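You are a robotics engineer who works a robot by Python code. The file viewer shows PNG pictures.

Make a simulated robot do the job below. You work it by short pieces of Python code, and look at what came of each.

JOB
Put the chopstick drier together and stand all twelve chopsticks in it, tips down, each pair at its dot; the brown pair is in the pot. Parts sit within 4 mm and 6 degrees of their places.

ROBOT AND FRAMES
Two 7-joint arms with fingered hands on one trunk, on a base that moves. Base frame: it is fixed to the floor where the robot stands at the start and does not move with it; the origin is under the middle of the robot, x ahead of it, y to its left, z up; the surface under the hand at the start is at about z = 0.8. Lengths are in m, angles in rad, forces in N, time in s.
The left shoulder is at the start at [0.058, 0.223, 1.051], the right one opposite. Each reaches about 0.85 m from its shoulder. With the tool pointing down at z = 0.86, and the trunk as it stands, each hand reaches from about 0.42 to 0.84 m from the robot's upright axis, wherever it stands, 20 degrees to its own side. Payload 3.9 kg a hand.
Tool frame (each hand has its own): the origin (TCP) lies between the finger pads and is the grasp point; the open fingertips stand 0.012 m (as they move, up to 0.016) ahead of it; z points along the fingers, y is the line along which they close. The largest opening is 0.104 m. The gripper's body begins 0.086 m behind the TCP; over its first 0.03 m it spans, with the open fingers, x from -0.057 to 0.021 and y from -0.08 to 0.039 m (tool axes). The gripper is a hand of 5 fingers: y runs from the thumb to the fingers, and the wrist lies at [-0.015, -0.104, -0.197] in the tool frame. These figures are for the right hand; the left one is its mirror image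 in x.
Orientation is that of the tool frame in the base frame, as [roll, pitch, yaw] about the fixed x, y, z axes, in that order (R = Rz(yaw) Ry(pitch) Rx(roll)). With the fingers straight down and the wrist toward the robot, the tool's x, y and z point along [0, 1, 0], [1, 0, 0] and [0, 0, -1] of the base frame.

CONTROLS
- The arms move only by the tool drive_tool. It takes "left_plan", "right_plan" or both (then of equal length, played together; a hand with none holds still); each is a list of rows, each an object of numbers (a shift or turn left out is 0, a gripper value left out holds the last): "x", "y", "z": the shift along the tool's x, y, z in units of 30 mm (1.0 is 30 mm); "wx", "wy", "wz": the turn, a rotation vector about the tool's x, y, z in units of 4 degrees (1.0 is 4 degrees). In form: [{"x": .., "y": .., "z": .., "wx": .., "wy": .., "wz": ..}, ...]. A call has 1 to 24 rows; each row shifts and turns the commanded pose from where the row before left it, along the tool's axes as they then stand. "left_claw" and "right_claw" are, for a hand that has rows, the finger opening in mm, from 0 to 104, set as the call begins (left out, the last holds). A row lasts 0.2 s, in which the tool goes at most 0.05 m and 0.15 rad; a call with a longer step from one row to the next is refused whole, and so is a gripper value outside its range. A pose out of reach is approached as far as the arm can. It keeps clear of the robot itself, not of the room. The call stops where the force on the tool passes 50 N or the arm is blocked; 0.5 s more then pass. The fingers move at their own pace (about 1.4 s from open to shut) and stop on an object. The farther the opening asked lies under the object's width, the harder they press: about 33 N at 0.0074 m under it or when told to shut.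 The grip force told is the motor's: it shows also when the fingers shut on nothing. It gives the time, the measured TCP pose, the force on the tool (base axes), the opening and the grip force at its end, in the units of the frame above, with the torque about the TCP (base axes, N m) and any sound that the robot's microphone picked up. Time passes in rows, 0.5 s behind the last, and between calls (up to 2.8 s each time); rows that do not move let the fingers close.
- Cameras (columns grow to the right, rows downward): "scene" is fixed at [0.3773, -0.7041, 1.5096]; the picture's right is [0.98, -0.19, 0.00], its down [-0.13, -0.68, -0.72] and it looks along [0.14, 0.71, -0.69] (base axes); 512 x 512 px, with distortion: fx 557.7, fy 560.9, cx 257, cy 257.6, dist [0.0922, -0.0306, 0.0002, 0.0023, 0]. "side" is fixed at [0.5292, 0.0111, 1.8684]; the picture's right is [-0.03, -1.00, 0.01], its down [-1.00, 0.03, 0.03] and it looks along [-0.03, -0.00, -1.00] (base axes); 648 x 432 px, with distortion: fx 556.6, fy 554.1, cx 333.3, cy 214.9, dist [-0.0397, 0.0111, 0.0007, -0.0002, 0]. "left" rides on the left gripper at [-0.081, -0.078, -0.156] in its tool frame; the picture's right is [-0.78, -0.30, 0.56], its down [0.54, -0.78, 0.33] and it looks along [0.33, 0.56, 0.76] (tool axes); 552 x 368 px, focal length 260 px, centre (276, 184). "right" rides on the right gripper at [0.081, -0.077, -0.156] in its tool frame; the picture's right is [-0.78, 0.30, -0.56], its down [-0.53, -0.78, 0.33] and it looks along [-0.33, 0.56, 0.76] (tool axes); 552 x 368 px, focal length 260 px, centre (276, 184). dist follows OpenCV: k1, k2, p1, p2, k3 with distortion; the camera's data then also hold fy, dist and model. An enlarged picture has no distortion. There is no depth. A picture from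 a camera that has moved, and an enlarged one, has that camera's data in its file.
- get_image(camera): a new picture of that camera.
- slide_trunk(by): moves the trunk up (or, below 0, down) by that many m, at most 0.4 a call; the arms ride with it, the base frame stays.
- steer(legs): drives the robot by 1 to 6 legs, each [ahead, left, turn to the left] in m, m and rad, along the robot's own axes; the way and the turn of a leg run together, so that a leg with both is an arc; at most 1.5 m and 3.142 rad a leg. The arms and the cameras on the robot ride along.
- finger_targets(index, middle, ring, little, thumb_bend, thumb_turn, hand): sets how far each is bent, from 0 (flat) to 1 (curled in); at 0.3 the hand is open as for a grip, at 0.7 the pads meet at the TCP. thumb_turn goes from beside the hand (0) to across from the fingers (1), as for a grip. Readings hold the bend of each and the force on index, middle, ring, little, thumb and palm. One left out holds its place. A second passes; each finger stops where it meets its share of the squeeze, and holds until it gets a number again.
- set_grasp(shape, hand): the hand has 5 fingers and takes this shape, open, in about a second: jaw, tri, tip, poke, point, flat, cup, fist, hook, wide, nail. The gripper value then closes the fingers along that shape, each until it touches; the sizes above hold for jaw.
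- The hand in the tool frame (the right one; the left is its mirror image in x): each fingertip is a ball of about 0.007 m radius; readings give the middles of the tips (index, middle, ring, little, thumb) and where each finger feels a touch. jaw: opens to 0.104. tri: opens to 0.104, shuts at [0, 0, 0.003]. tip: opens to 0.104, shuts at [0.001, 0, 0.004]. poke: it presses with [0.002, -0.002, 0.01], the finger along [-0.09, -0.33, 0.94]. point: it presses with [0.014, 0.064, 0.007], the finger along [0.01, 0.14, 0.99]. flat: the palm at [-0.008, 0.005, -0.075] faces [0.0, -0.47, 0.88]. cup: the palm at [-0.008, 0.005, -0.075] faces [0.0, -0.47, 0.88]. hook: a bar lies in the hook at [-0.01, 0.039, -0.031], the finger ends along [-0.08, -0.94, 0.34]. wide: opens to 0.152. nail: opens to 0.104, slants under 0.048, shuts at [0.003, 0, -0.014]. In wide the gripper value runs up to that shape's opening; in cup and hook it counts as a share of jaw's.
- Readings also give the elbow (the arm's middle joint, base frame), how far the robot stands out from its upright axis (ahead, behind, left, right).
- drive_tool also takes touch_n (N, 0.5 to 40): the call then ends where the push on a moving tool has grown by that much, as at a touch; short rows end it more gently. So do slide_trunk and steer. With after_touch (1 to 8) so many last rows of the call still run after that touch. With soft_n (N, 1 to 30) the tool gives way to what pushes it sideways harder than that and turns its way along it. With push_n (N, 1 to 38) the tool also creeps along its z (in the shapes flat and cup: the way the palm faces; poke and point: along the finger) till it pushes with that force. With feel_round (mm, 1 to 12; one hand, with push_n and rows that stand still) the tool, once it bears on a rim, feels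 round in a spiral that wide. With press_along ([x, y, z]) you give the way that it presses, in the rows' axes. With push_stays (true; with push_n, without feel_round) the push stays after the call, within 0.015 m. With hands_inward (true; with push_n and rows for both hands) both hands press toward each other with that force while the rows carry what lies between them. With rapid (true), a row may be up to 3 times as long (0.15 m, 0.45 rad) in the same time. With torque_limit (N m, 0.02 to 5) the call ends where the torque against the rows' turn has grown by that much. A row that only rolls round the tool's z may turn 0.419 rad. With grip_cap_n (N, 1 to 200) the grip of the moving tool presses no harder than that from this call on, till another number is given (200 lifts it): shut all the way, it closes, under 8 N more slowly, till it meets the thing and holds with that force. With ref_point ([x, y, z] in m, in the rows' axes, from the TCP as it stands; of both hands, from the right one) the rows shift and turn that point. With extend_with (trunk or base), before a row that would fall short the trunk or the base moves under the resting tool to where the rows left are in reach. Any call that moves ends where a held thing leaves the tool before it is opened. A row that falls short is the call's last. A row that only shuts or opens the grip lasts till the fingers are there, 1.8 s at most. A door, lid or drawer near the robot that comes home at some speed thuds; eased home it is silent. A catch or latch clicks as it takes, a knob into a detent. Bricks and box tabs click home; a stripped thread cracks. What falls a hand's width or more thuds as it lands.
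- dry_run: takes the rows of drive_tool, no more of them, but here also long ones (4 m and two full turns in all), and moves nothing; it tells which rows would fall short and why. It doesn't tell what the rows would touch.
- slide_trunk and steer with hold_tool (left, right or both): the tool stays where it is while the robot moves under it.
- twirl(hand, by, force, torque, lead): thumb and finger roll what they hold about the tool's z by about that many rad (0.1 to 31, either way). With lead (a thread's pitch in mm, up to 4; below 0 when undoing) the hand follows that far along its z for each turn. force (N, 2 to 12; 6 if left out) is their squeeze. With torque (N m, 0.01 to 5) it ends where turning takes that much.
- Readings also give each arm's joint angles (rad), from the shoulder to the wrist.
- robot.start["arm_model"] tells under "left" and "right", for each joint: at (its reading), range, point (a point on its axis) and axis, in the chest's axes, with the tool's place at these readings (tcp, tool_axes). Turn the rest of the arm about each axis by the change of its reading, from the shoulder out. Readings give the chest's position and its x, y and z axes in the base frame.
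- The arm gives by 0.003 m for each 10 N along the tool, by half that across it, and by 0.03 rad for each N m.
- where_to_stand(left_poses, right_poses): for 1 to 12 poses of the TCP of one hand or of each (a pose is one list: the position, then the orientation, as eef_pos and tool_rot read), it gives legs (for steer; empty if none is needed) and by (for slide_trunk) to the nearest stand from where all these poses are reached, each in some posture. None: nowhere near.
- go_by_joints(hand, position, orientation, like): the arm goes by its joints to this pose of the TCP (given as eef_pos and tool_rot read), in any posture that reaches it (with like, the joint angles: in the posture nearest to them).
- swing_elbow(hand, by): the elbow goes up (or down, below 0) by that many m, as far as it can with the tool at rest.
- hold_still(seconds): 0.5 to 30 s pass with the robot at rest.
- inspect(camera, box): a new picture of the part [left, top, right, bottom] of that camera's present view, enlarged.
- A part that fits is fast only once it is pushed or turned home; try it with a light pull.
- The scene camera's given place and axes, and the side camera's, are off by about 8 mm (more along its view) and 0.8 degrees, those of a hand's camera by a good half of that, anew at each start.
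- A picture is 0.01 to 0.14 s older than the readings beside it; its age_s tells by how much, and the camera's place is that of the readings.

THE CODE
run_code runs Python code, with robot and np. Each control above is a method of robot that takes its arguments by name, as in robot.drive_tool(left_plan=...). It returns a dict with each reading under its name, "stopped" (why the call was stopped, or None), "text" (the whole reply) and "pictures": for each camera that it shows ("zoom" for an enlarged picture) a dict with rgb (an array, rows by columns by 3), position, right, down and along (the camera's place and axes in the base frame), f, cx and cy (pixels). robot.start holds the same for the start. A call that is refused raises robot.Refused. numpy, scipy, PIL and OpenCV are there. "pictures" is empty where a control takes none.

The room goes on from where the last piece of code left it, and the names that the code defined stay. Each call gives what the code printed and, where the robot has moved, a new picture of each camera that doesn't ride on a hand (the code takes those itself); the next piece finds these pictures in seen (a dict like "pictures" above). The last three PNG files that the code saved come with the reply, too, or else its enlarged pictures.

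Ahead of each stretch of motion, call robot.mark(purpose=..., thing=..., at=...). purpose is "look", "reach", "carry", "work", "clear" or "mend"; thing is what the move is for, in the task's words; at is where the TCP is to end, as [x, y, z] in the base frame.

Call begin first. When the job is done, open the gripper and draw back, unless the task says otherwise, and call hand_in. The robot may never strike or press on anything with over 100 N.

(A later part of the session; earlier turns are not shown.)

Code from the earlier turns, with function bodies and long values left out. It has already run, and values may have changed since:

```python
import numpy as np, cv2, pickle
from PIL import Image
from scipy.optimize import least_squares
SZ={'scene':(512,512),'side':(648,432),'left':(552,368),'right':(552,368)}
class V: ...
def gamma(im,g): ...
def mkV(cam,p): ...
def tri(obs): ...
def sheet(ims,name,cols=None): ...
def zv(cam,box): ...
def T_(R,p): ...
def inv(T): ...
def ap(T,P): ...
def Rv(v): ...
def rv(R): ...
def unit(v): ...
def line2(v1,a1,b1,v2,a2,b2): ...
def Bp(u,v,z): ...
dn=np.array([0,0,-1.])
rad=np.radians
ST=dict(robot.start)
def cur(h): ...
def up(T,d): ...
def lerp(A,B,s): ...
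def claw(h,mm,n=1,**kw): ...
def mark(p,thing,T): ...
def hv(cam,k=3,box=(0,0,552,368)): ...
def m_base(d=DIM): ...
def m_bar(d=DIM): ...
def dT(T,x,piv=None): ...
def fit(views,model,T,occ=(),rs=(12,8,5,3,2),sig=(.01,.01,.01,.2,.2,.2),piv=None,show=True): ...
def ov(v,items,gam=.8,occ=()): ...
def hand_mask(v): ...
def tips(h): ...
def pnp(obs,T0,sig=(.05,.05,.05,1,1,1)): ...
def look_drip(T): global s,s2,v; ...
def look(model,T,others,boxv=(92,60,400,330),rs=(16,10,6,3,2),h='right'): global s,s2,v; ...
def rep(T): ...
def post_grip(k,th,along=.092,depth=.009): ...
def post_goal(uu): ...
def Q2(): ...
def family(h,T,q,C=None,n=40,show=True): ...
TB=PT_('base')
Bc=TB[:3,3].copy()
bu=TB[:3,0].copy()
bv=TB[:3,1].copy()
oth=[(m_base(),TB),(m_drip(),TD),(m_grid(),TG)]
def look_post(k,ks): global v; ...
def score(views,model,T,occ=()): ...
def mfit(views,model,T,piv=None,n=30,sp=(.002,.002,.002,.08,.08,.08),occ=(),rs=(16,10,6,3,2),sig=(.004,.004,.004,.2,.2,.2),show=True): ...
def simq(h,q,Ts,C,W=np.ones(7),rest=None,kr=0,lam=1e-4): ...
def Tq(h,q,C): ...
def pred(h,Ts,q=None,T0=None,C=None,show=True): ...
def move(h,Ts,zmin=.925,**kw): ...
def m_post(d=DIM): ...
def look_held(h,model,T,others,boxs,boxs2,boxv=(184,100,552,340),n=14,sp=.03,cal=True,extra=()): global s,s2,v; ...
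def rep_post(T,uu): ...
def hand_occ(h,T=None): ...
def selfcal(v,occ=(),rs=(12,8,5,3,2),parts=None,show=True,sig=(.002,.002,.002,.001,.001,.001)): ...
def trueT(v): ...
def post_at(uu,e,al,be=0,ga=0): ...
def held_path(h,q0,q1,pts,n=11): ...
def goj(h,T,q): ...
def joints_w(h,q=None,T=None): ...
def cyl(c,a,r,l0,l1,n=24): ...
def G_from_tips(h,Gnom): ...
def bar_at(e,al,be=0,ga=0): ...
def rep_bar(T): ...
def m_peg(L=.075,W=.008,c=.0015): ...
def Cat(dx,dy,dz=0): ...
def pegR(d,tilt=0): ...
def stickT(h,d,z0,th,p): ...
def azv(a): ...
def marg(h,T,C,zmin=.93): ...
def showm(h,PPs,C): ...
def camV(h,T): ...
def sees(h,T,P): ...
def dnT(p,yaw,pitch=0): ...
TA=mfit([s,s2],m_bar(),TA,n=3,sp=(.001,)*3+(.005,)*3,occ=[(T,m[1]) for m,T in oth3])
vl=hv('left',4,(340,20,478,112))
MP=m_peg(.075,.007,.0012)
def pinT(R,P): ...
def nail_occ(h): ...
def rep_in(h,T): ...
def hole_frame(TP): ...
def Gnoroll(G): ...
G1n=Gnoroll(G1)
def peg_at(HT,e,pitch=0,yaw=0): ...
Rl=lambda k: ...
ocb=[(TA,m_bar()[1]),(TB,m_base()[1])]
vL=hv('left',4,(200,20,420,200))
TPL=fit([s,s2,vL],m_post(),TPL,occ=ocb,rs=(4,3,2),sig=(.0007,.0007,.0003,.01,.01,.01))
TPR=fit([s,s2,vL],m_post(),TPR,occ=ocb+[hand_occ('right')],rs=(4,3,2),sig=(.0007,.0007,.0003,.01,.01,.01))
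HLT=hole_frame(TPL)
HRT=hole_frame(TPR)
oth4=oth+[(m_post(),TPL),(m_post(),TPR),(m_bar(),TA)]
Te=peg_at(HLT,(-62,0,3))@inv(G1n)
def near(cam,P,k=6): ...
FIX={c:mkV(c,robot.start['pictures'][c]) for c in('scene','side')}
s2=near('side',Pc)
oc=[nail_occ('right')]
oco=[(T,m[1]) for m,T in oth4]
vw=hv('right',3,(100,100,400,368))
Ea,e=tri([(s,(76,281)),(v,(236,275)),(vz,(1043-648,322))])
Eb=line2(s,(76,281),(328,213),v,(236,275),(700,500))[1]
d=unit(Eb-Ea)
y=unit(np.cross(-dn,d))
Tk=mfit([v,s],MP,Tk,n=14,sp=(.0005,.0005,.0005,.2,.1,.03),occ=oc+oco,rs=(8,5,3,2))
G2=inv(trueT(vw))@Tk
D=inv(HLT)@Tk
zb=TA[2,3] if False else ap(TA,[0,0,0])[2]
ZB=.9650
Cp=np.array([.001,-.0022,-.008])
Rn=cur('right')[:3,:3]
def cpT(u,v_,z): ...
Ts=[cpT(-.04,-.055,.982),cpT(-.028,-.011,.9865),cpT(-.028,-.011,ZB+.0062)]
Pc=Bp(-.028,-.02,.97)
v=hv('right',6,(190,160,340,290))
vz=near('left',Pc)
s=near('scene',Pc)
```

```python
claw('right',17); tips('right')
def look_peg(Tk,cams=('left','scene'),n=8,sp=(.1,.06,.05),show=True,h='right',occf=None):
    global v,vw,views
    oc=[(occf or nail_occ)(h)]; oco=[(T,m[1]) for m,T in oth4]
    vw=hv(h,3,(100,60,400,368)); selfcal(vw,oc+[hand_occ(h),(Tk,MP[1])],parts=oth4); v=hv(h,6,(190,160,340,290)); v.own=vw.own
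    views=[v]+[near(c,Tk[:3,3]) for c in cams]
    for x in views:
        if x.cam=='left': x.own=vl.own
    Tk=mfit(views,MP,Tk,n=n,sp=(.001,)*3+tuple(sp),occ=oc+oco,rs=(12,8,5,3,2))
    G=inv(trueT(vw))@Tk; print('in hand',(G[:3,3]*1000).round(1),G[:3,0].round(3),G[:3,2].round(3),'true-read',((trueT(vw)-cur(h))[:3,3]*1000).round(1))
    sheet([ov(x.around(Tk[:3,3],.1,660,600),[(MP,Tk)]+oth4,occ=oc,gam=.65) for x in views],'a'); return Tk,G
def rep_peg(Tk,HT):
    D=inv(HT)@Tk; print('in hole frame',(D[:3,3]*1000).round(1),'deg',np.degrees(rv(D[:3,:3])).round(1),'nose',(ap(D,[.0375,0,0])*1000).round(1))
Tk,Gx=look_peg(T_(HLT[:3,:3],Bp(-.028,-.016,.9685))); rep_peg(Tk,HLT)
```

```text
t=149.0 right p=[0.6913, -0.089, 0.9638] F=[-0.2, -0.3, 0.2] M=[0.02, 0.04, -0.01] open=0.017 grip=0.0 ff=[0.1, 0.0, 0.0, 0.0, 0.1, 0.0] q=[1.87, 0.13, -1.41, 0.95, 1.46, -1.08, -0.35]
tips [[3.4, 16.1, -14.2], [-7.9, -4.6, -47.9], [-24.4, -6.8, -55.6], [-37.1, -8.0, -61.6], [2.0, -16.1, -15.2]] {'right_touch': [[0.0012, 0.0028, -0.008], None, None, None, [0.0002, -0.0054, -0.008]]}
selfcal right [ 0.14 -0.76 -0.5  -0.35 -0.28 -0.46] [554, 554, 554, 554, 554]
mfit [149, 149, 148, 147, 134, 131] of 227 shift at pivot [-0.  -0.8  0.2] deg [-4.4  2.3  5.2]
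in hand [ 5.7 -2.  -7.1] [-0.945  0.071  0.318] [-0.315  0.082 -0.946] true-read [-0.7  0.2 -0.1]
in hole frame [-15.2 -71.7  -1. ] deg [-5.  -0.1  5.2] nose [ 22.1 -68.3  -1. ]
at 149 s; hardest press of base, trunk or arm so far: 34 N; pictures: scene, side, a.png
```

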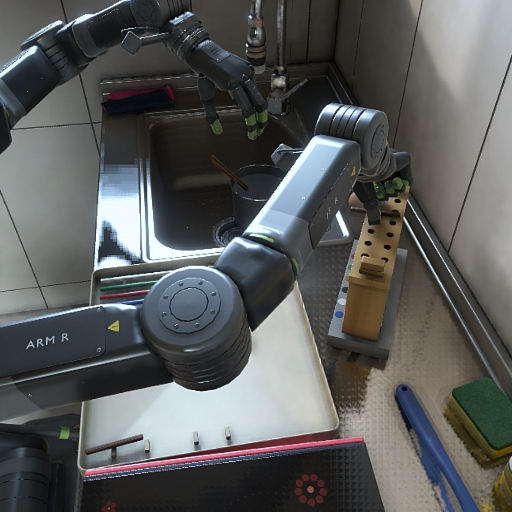

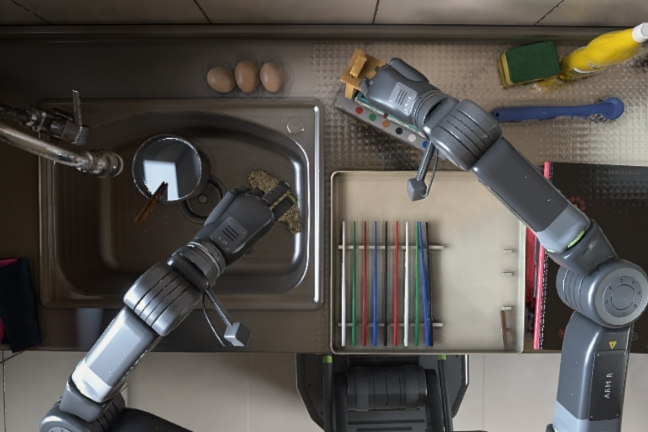

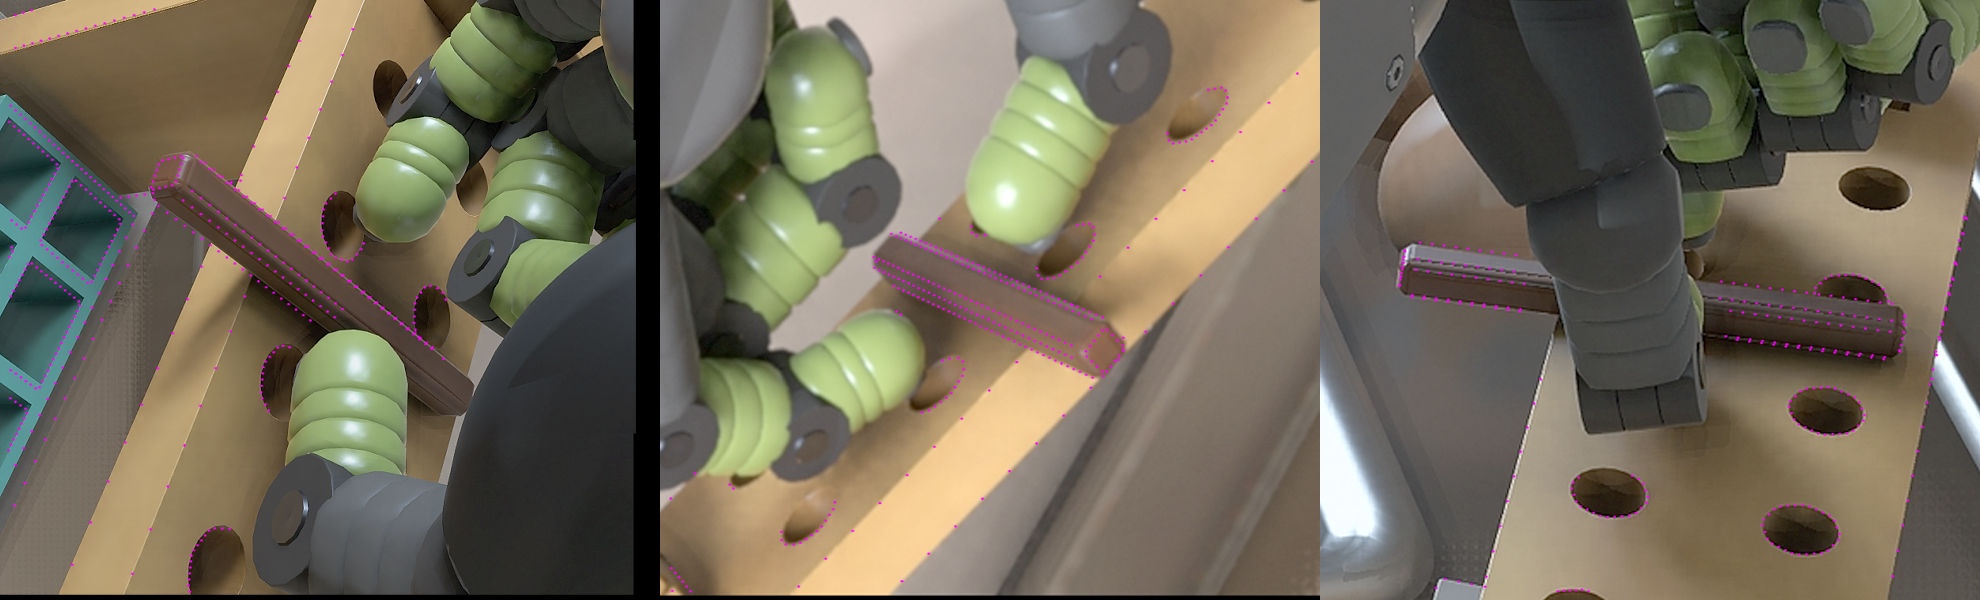

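```python
dk=unit(Tk[:3,0]*[1,1,0]); Rk=pegR(dk,20); PN=np.array([.003,-.001,-.0145])
Pg=Tk[:3,3]-.028*dk; Pg[2]=.9685
off=(trueT(vw)-cur('right'))[:3,3]
A=pinT(Rk,Pg-off)
r=move('right',[up(A,.007),A],v=.012,blend=.004,ref='meas')
r=claw('right',1.0,grip_cap_n=200); tips('right')
Tk,G3=look_peg(Tk); rep_peg(Tk,HLT)
```

```text
t=150.6 right p=[0.6648, -0.0795, 0.9572] F=[-0.1, 0.3, 0.1] M=[-0.03, -0.01, 0.03] open=0.0178 grip=0.1 ff=[0.1, 0.0, 0.1, 0.1, 0.0, 0.1] q=[1.87, 0.18, -1.44, 1.12, 1.46, -1.05, -0.31]
  rows 6 err mm [-0.7 -1.3  1.2] deg [-0.12 -0.07  0.36] meas-cmd [-0.3 -1.  -0.1]
  elbow [0.3828, -0.3817, 1.0917] pred dq [ 0.01 -0.   -0.02 -0.    0.02  0.01 -0.  ]
t=151.8 right p=[0.6649, -0.0793, 0.9572] F=[-0.1, 0.5, 0.4] M=[0.0, 0.03, -0.03] open=0.004 grip=33.4 ff=[22.1, 0.0, 0.0, 0.0, 22.1, 0.0] q=[1.87, 0.18, -1.44, 1.12, 1.46, -1.05, -0.31]
tips [[6.1, 6.0, -15.0], [-8.0, -3.7, -50.1], [-24.8, -7.2, -58.3], [-36.0, -8.1, -63.8], [1.0, -8.7, -18.2]] {'right_touch': [[0.0038, 0.0027, -0.0159], None, None, None, [0.0018, -0.0037, -0.0175]]}
selfcal right [ 0.24 -0.59 -0.04  0.91 -0.75 -1.22] [473, 473, 473, 473, 473]
mfit [49, 48, 47, 44, 43, 39] of 94 shift at pivot [1.7 0.7 2.5] deg [ 28.  -14.    6.3]
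in hand [-24.6   1.1  -4.3] [-0.953  0.089  0.288] [-0.299 -0.445 -0.844] true-read [-0.6  0.5  1.5]
in hole frame [-14.1 -70.2   1.5] deg [26.4 -0.6 11.2] nose [ 22.7 -63.3   3.6]
at 152 s; hardest press of base, trunk or arm so far: 34 N; pictures: scene, side, a.png
```

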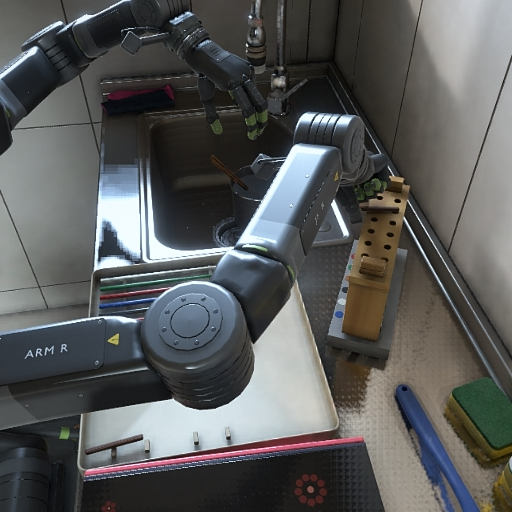

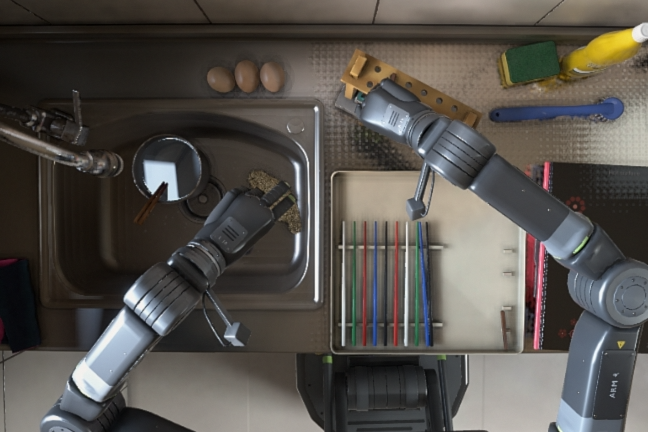

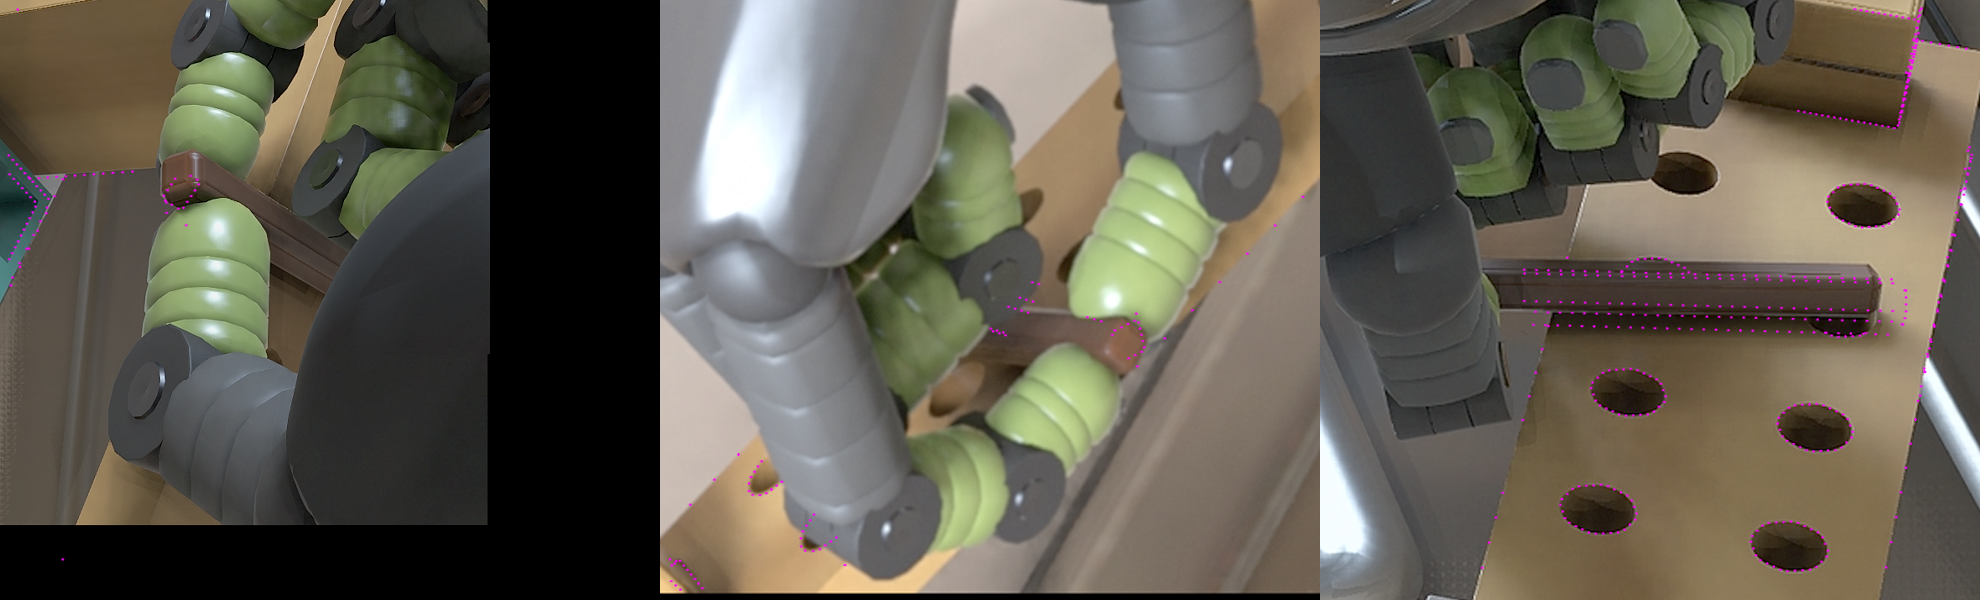

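```python
cr=[x.around(Tk[:3,3],.1,660,600) for x in views]
Ea,e=tri([(cr[0],(178,181)),(cr[1],(462,346))]); print(Ea,e)
p_,d_=cr[2].ray((556,292)); # nose: on the scene ray, 75 mm from the rear end, in the hand camera's plane
ts=np.linspace(.8,.95,1500); X=p_+ts[:,None]*d_
Eb=line2(cr[2],(170,288),(556,292),cr[0],(178,181),(335,262))[1]; print(Eb,np.linalg.norm(Eb-Ea))
d=unit(Eb-Ea); y=unit(np.cross(-dn,d)); Tk0=T_(np.array([d,y,np.cross(d,y)]).T,Ea+.0375*d); rep_peg(Tk0,HLT)
def light_occ(h):
    T,B=nail_occ(h); a=np.array; tp=np.array(ST[h+'_fingertips']); i,t=tp[0],tp[4]
    return T,[(i+a([-.005,-.002,-.005]),i+a([.005,.02,.005])),(t+a([-.006,-.03,-.006]),t+a([.006,.003,.006]))]+[(lo+.002,hi-.002) for lo,hi in B[2:]]
oc=[light_occ('right')]; oco=[(T,m[1]) for m,T in oth4]
best_=[]
for roll in (-30,-15,0,15,30):
    T1=fit(views,MP,Tk0@T_(Rv([rad(roll),0,0]),[0,0,0]),occ=oc+oco,rs=(6,4,3,2),sig=(.001,.001,.001,.1,.05,.05),show=False); best_.append((score(views,MP,T1,oc+oco),T1)); print(roll,best_[-1][0]); rep_peg(T1,HLT)
Tk=max(best_,key=lambda o:o[0][0])[1]
sheet([ov(x.around(ap(Tk,[-.02 if x.cam!='scene' else .01,0,0]),.06,660,600),[(MP,Tk)],occ=oc,gam=.6) for x in views],'a')
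sheet([gamma(x.around(ap(Tk,[-.035 if x.cam!='scene' else .03,0,0]),.03,660,600).rgb,.6) for x in views],'b')
```

```text
[ 0.649  -0.0735  0.969 ] [0.3798 0.3798]
[ 0.7232 -0.0834  0.9641] 0.0750315451546231
in hole frame [-16.6 -62.6  -3.1] deg [-0.7  3.8 21.2] nose [ 18.3 -49.1  -5.6]
-30 (np.float64(64.28470514195912), 139)
in hole frame [-16.8 -63.   -2.4] deg [-27.6  -1.6  21.7] nose [ 18.1 -49.4  -4.7]
-15 (np.float64(80.82473509913785), 141)
in hole frame [-16.8 -64.2  -1.7] deg [-17.1   0.2  19.1] nose [ 18.7 -52.2  -3.6]
0 (np.float64(67.41813295805271), 128)
in hole frame [-16.8 -63.2  -2.2] deg [-5.   2.8 20.8] nose [ 18.2 -50.   -4.5]
15 (np.float64(52.85370201480235), 123)
in hole frame [-16.9 -62.7  -2.6] deg [11.9  5.7 20.3] nose [ 18.1 -49.4  -4.8]
30 (np.float64(37.73914471766213), 120)
in hole frame [-16.9 -62.5  -3.1] deg [32.2 10.6 20. ] nose [ 17.8 -48.6  -5.9]
at 152 s; hardest press of base, trunk or arm so far: 34 N; pictures: a.png, b.png
```

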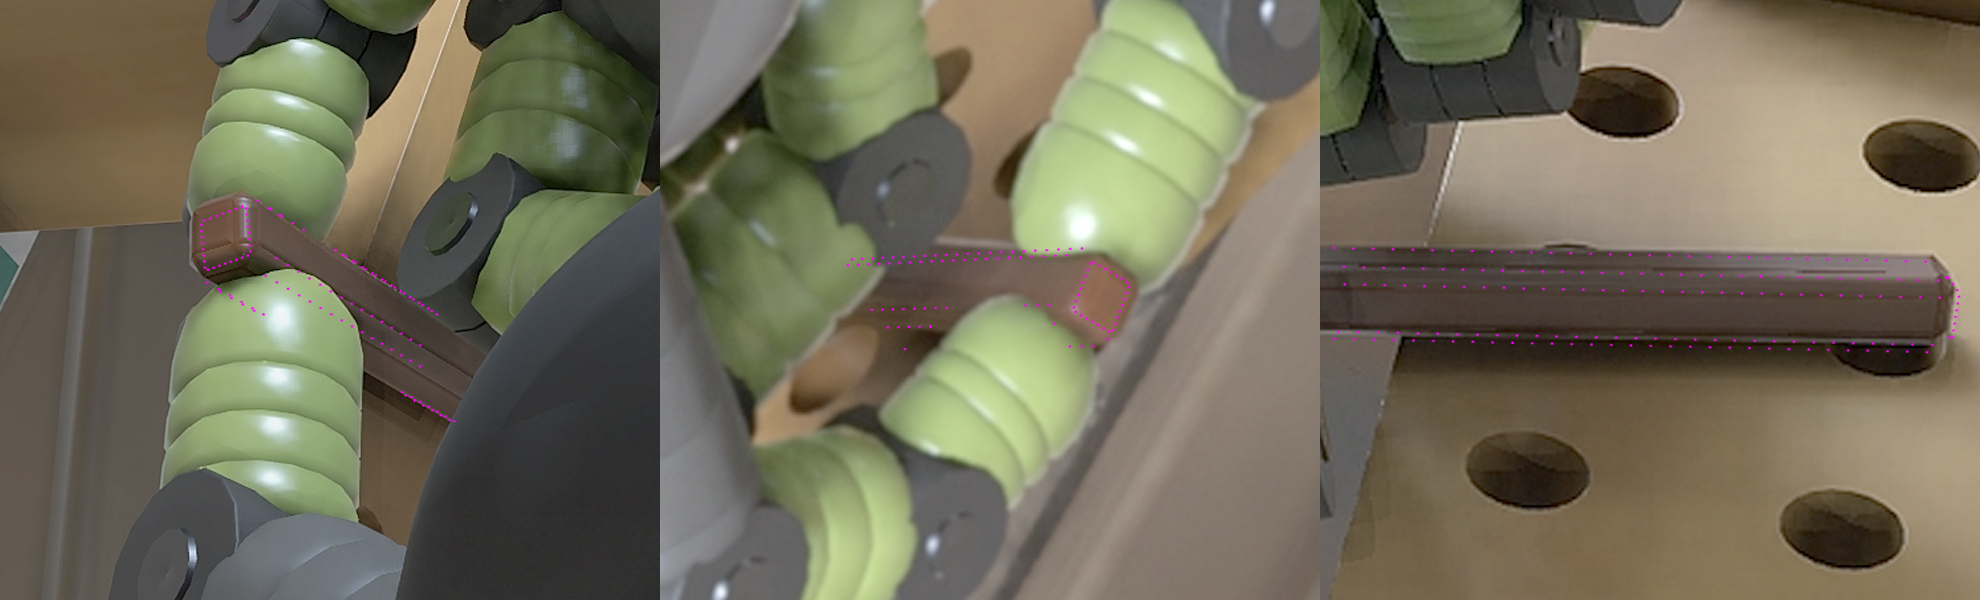

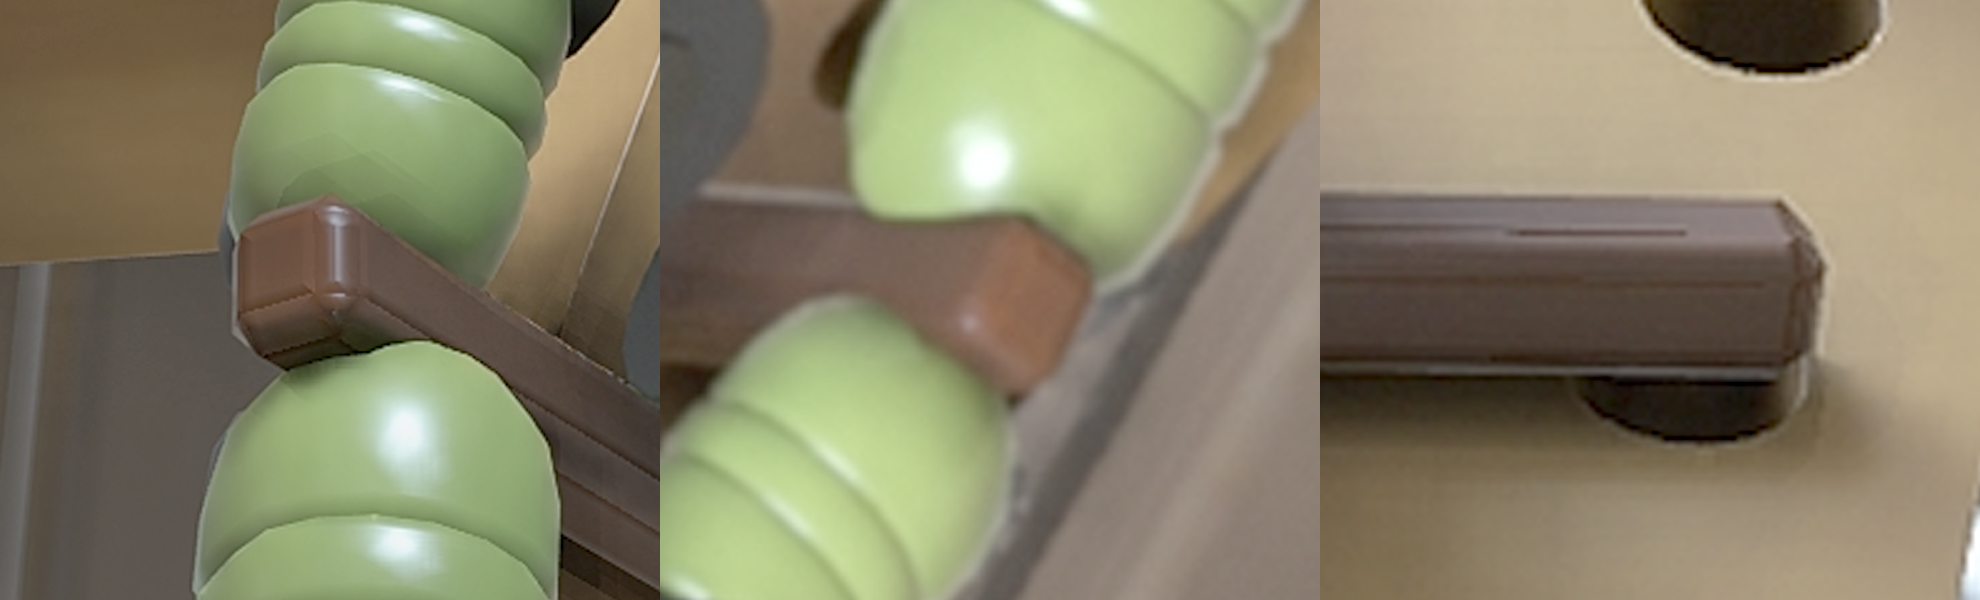

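```python
Ea=ap(Tk,[-.0375,0,0]); Eb=cr[2].onz((556,292),.9692); print(np.linalg.norm(Eb-Ea))
d=unit(Eb-Ea); y=unit(np.cross(-dn,d)); Tk=T_(np.array([d,y,np.cross(d,y)]).T@Rv([rad(-15),0,0]),Ea+.0375*d); rep_peg(Tk,HLT)
G3=inv(trueT(vw))@Tk; Gi=inv(G3)
def nose_at(HT,e,roll=0,pitch=0,yaw=0): return HT@T_(Rv(np.radians([roll,pitch,yaw])),np.array(e)/1000)@T_(np.eye(3),[-.0375,0,0])
Ts=[nose_at(HLT,(8,-54,4),-12,0,14)@Gi,nose_at(HLT,(-25,-36,4),-6,0,5)@Gi,nose_at(HLT,(-24,0,2.5),-2,0,0)@Gi]
pred('right',Ts)
mark('carry','peg',nose_at(HLT,(25,0,0))@Gi)
r=move('right',Ts,v=.018,w=.06,blend=.012,ref='meas',grip_cap_n=10); tips('right')
Tk=cur('right')@G3
v=hv('right',6,(190,160,340,290)); vz=near('left',Tk[:3,3]); s=near('scene',Tk[:3,3]); vz.own=vl.own
vw=hv('right',3,(100,60,400,368)); selfcal(vw,[nail_occ('right'),hand_occ('right'),(Tk,MP[1])],parts=oth4); v.own=vw.own
views=[v,vz,s]; cr=[x.around(ap(Tk,[-.02 if x.cam!='scene' else .015,0,0]),.08,660,600) for x in views]
sheet([ov(x,[(MP,Tk)]+oth4,occ=[light_occ('right')],gam=.6) for x in cr],'a')
```

```text
0.07349807087191079
in hole frame [-16.2 -65.8  -0.1] deg [-15.   -1.6  16.2] nose [ 19.8 -55.3  -0.5]
    [ 0.655 -0.069  0.964] q [ 1.87  0.2  -1.44  1.18  1.43 -1.03 -0.19] elbow [ 0.381 -0.386  1.092] min z 1.091 margin 0.58 err 0.0
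    [ 0.638 -0.028  0.963] q [ 1.89  0.16 -1.5   1.3   1.2  -0.98  0.23] elbow [ 0.382 -0.373  1.096] min z 1.092 margin 0.56 err 0.001
    [0.659 0.008 0.961] q [ 1.87  0.04 -1.51  1.17  1.09 -0.93  0.35] elbow [ 0.384 -0.334  1.092] min z 1.092 margin 0.44 err 0.0
t=154.3 right p=[0.6595, 0.0104, 0.9587] F=[0.0, 0.8, -0.1] M=[0.03, 0.04, 0.02] open=0.0027 grip=10.4 ff=[8.4, 0.0, 0.0, 0.0, 8.4, 0.0] q=[1.87, 0.04, -1.51, 1.18, 1.08, -0.93, 0.36]
  rows 10 err mm [ 0.4  1.9 -2.1] deg [-0.02 -0.36 -0.15] meas-cmd [ 0.1  1.2 -2.5]
  elbow [0.3839, -0.3352, 1.0928] pred dq [-0.    0.    0.    0.01 -0.01  0.    0.01]
tips [[3.4, 5.7, -13.9], [-8.0, -1.4, -58.6], [-24.6, -4.1, -66.8], [-36.9, -4.8, -69.9], [3.8, -10.9, -15.6]] {'right_touch': [[0.0032, 0.0011, -0.0148], None, None, None, [0.0036, -0.0056, -0.0152]]}
selfcal right [-0.73 -2.24  0.56 -0.72 -0.38 -1.47] [230, 230, 230, 230, 230]
at 154 s; hardest press of base, trunk or arm so far: 34 N; pictures: scene, side, a.png
```

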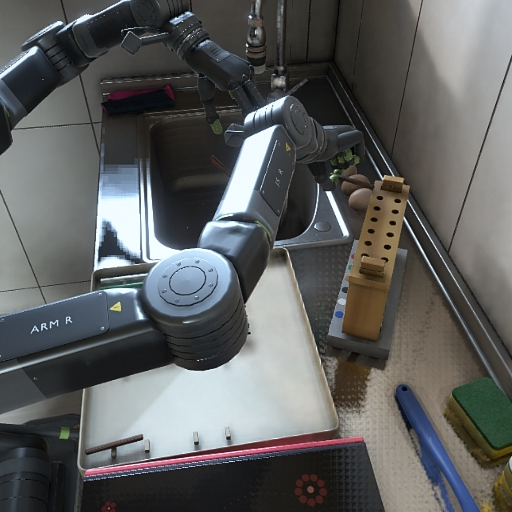

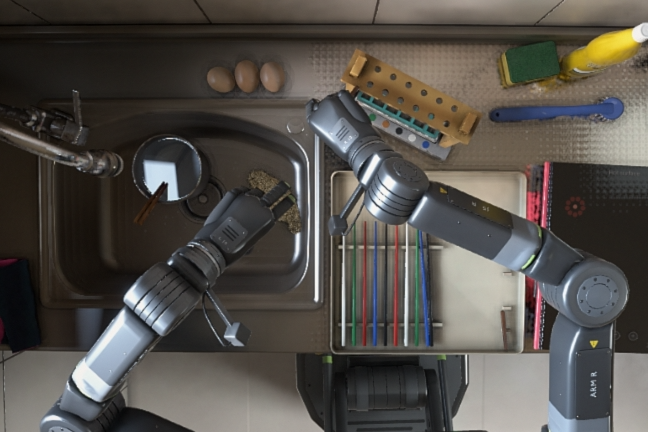

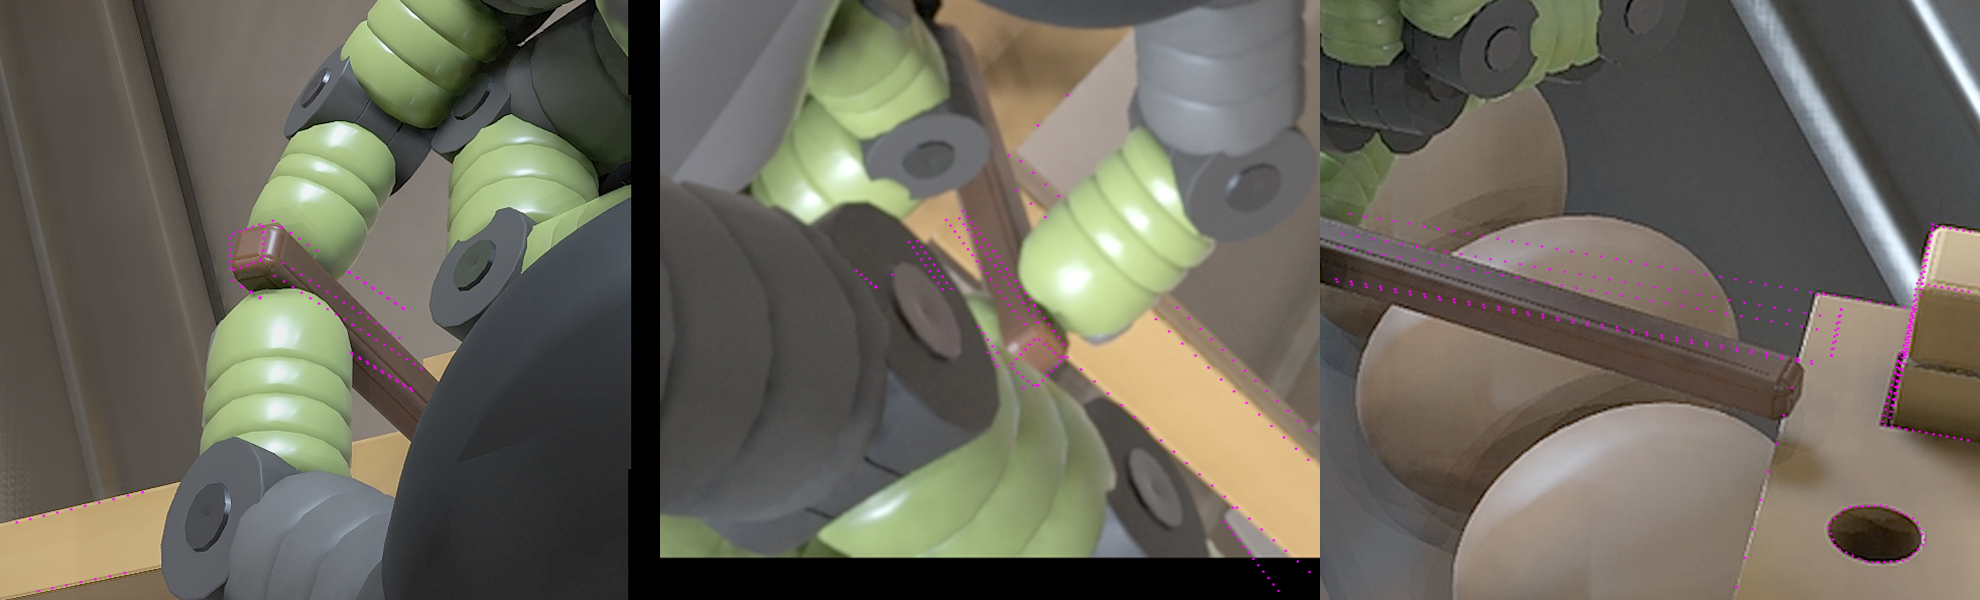

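```python
def peg_from(obs_lines,ends,T0,rolls=(-25,-12,0,12)):
    "obs_lines: (view,uv) on the axis; ends: (view,uv,sign)"
    def f(x):
        T=dT(T0,x); o=[]
        for vv,uv in obs_lines:
            a,b=vv.proj(ap(T,[[-.0375,0,0],[.0375,0,0]])); t=unit(b-a); o.append((np.array(uv)-a)@[-t[1],t[0]])
        for vv,uv,sg in ends: o+=list(vv.proj(ap(T,[sg*.0375,0,0]))-uv)
        return np.r_[o,x/[.05,.05,.05,1,1,1]]
    sol=least_squares(f,np.zeros(6),x_scale=.01); print('res px',sol.fun[:-6].round(1)); T=dT(T0,sol.x)
    d=T[:3,0]; y=unit(np.cross(-dn,d)); T=T_(np.array([d,y,np.cross(d,y)]).T,T[:3,3]); oc=[light_occ('right')]+[(To,m[1]) for m,To in oth4]; o=[]
    for roll in rolls:
        T1=fit(views,MP,T@T_(Rv([rad(roll),0,0]),[0,0,0]),occ=oc,rs=(4,3,2),sig=(.0005,.0005,.0005,.05,.03,.02),show=False); o.append((score(views,MP,T1,oc)[0],T1))
    print([round(a[0]) for a in o]); return T,max(o,key=lambda a:a[0])[1]
Ta_,Tk=peg_from([(cr[0],(425,405)),(cr[1],(300,80)),(cr[2],(0,246))],[(cr[0],(256,256),-1),(cr[1],(375,345),-1),(cr[2],(472,388),1)],Tk)
rep_peg(Ta_,HLT); rep_peg(Tk,HLT); G4=inv(trueT(vw))@Tk; print((G4[:3,3]*1000).round(1),G4[:3,:3].T.round(3),((trueT(vw)-cur('right'))[:3,3]*1000).round(1))
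sheet([ov(x,[(MP,Tk)]+oth4,occ=[light_occ('right')],gam=.6) for x in cr],'a')
```

```text
res px [-3.8  0.1 -2.5  2.3 -3.8  0.6 -0.9  1.  -1.8]
[86, 85, 86, 102]
in hole frame [-63.9  -8.3   3.7] deg [ -0.3  -2.1 -13.2] nose [-27.4 -16.9   5.2]
in hole frame [-64.1  -8.4   3.4] deg [ 11.6  -3.3 -13.6] nose [-27.7 -17.4   4.6]
[-25.7  -2.8  -7.8] [[-0.961 -0.039  0.273]
 [-0.032  0.999  0.029]
 [-0.274  0.019 -0.962]] [-1.9  0.3 -0.2]
at 154 s; hardest press of base, trunk or arm so far: 34 N; pictures: a.png
```

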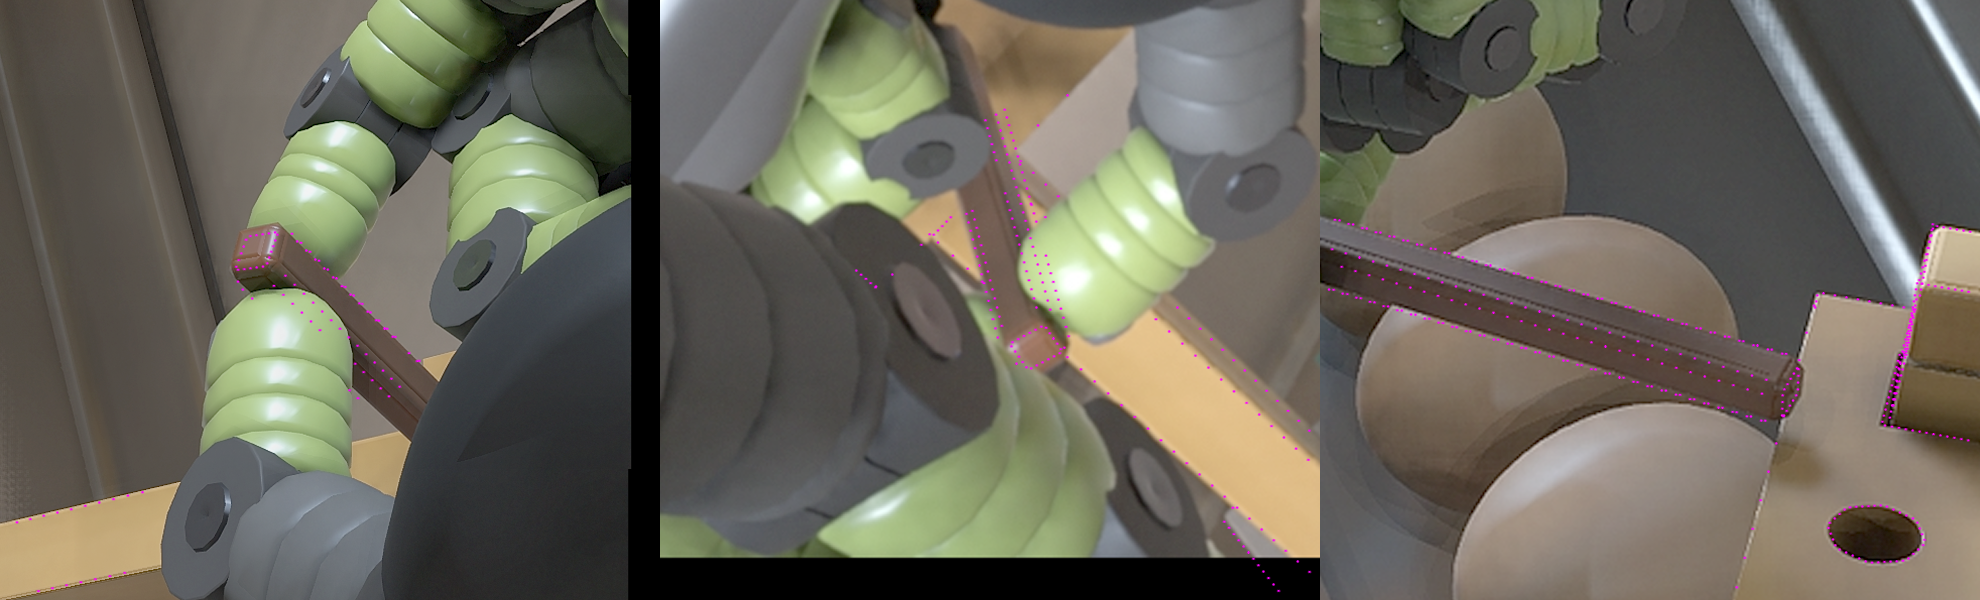

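```python
Tk=T_(Tk[:3,:3]@Rv([rad(-3),0,0]),Tk[:3,3]); Tk=lerp(Tk,T_(Ta_[:3,:3]@Rv([rad(9),0,0]),Ta_[:3,3]),.5); rep_peg(Tk,HLT)
G4=inv(trueT(vw))@Tk
Gr=inv(cur('right'))@Tk
r=move('right',[nose_at(HLT,(-20.5,0,.6))@inv(Gr)],v=.012,w=.06,ref='meas'); tips('right')
def look2(Tk,show=True):
    global v,vz,s,vw,views,cr
    v=hv('right',6,(190,160,340,290)); vw=hv('right',3,(100,60,400,368)); selfcal(vw,[nail_occ('right'),hand_occ('right'),(Tk,MP[1])],parts=oth4); v.own=vw.own
    vz=near('left',ap(Tk,[.015,0,0])); s=near('scene',Tk[:3,3]); vz.own=vl.own
    views=[v,vz,s]; cr=[x.around(ap(Tk,[k,0,0]),.08,660,600) for x,k in zip(views,(-.02,0,.015))]
    oc=[light_occ('right')]+[(To,m[1]) for m,To in oth4]
    Tp=trueT(vw)@G4; Tk=mfit(views,MP,Tp,n=6,sp=(.0007,.0007,.0007,.08,.02,.02),occ=oc,rs=(8,5,3,2),sig=(.001,.001,.001,.08,.04,.04))
    sheet([ov(x,[(MP,Tk)]+oth4,occ=[light_occ('right')],gam=.6) for x in cr],'a'); return Tp,Tk
Tp,Tk=look2(cur('right')@Gr); rep_peg(Tp,HLT); rep_peg(Tk,HLT)
sheet([gamma(x.around(ap(HLT,[-.018,0,0]),.04,660,600).rgb,.6) for x in views[1:]],'b')
```

```text
in hole frame [-64.   -8.4   3.5] deg [  8.7  -3.  -13.3] nose [-27.5 -17.1   4.9]
t=156.4 right p=[0.6635, 0.0096, 0.955] F=[0.1, 0.2, 0.0] M=[-0.04, 0.02, 0.0] open=0.0028 grip=9.9 ff=[7.5, 0.1, 0.0, 0.0, 7.6, 0.1] q=[1.86, -0.04, -1.45, 0.91, 1.44, -0.99, -0.2]
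  rows 8 err mm [ 0.2 -0.4 -0.5] deg [-0.29 -0.06 -0.01] meas-cmd [ 0.4  0.7 -3. ]
  elbow [0.3815, -0.3124, 1.0922] pred dq [ 0.    0.   -0.03  0.    0.02  0.01  0.01]
tips [[3.4, 5.7, -13.9], [-8.0, -1.4, -58.6], [-24.6, -4.1, -66.8], [-36.9, -4.8, -69.9], [2.0, -10.6, -14.6]] {'right_touch': [[0.0031, 0.0018, -0.0136], None, None, None, [0.0021, -0.0051, -0.0151]]}
selfcal right [-0.59 -1.02  1.35 -0.24 -0.15 -1.58] [253, 253, 253, 253, 253]
mfit [98, 95, 93, 92, 90, 60] of 164 shift at pivot [-0.2  1.7 -0.5] deg [-6.8  3.3  3.5]
in hole frame [-57.2  -0.3   0.6] deg [-0.2 -0.2 -0.1] nose [-19.7  -0.3   0.7]
in hole frame [-58.2   1.1   0. ] deg [-7.7 -0.6  3.5] nose [-20.8   3.4   0.3]
at 156 s; hardest press of base, trunk or arm so far: 34 N; pictures: scene, side, a.png, b.png
```

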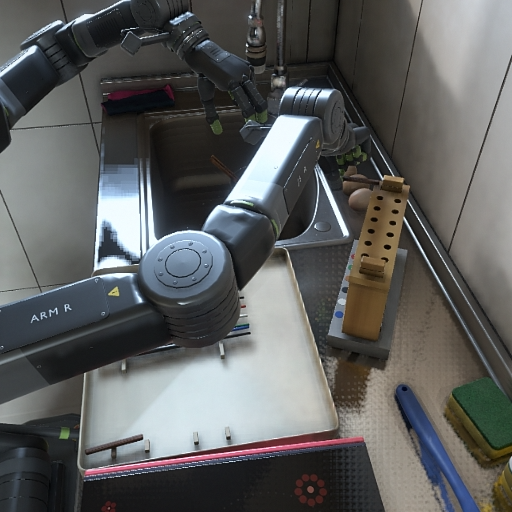

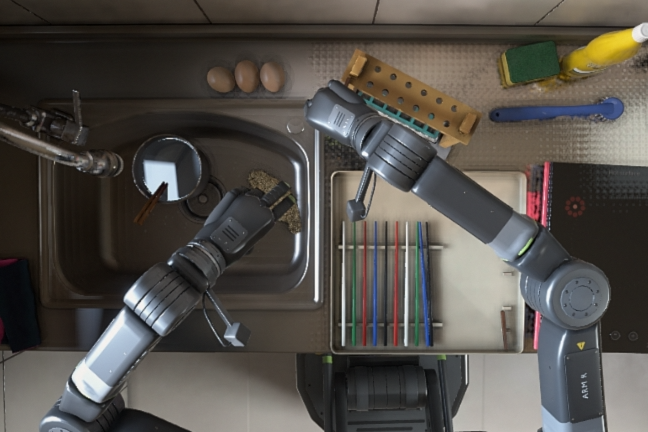

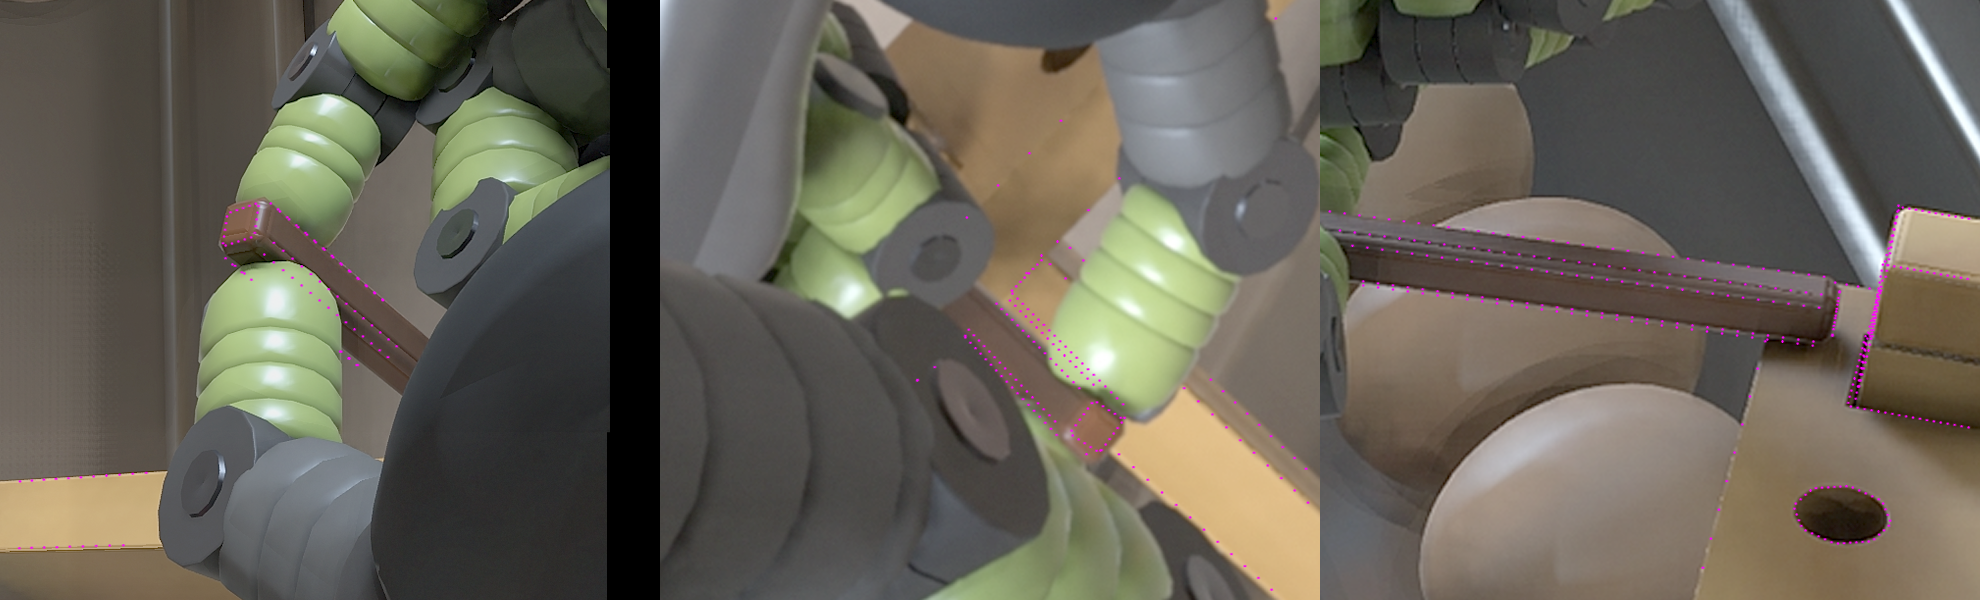

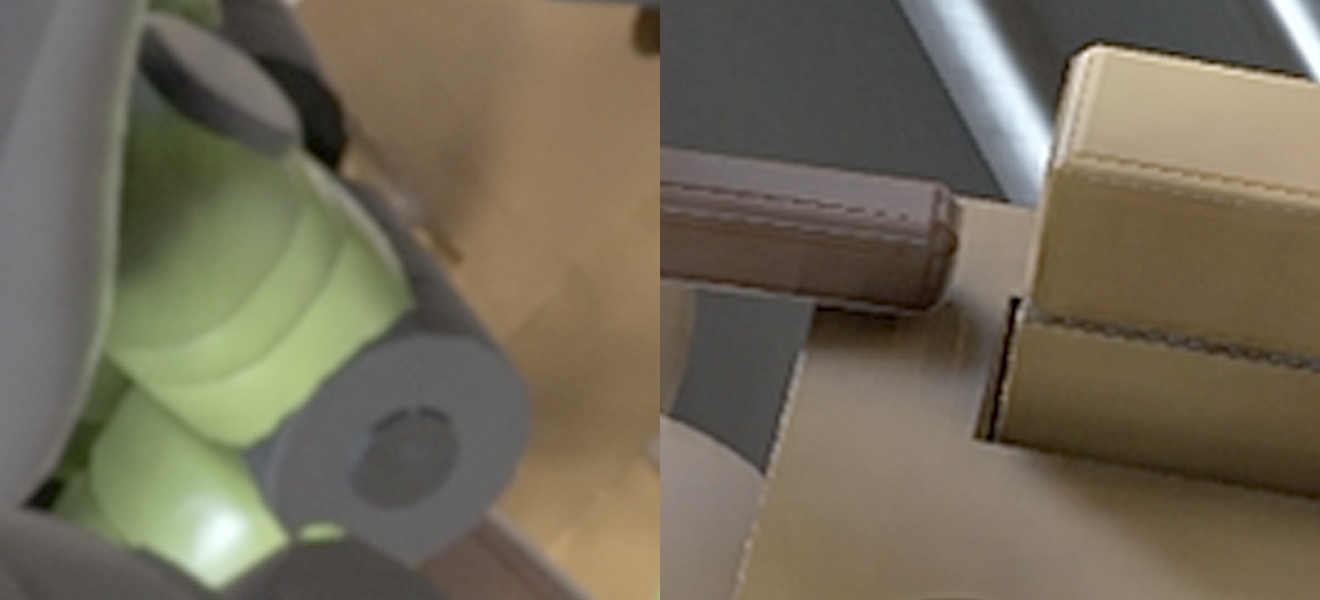

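```python
G4=inv(trueT(vw))@Tk; Gr=inv(cur('right'))@Tk
Tk_=T_(Tk[:3,:3]@Rv([rad(4),0,0]),Tk[:3,3]); Gr=inv(cur('right'))@Tk_
r=move('right',[nose_at(HLT,(-19,0,-1.2),-3,.7,0)@inv(Gr)],v=.004,w=.04,ref='meas',ease=(0,0)); tips('right')
Tp,Tk=look2(cur('right')@Gr); rep_peg(Tp,HLT); rep_peg(Tk,HLT)
c=s.around(ap(HLT,[-.018,0,0]),.04,660,600)
sheet([gamma(c.rgb,.6),ov(c,[(MP,nose_at(HLT,(-19,0,-1.1)))]+oth4,gam=.6)],'b')
```

```text
t=157.3 right p=[0.6649, 0.0087, 0.9549] F=[0.5, 0.2, 0.1] M=[0.01, 0.0, -0.01] open=0.0028 grip=9.5 ff=[7.5, 0.0, 0.1, 0.1, 7.6, 0.1] q=[1.86, -0.04, -1.45, 0.91, 1.42, -0.98, -0.12]
  rows 2 err mm [-0.2 -0.4  0.4] deg [ 0.41  0.19 -0.05] meas-cmd [ 0.2  0.3 -2.7]
  elbow [0.3815, -0.3124, 1.0922] pred dq [-0.   -0.    0.01 -0.    0.   -0.   -0.  ]
tips [[3.4, 5.7, -13.9], [-8.0, -1.4, -58.6], [-24.6, -4.1, -66.8], [-36.9, -4.8, -69.9], [2.0, -10.6, -14.6]] {'right_touch': [[0.0043, 0.0023, -0.0142], None, None, None, [0.0018, -0.0054, -0.0151]]}
selfcal right [-0.22 -1.97 -0.07  0.3  -0.29 -1.26] [243, 243, 243, 243, 243]
mfit [99, 97, 95, 86, 67, 61] of 168 shift at pivot [0.9 1.5 0.2] deg [-0.4 -1.1  2.3]
in hole frame [-56.1  -0.   -0.5] deg [-6.8  1.1  0.1] nose [-18.6  -0.   -1.2]
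in hole frame [-56.    1.7  -0.3] deg [-6.6 -0.2  2.3] nose [-18.6   3.2  -0.2]
at 157 s; hardest press of base, trunk or arm so far: 34 N; pictures: scene, side, a.png, b.png
```

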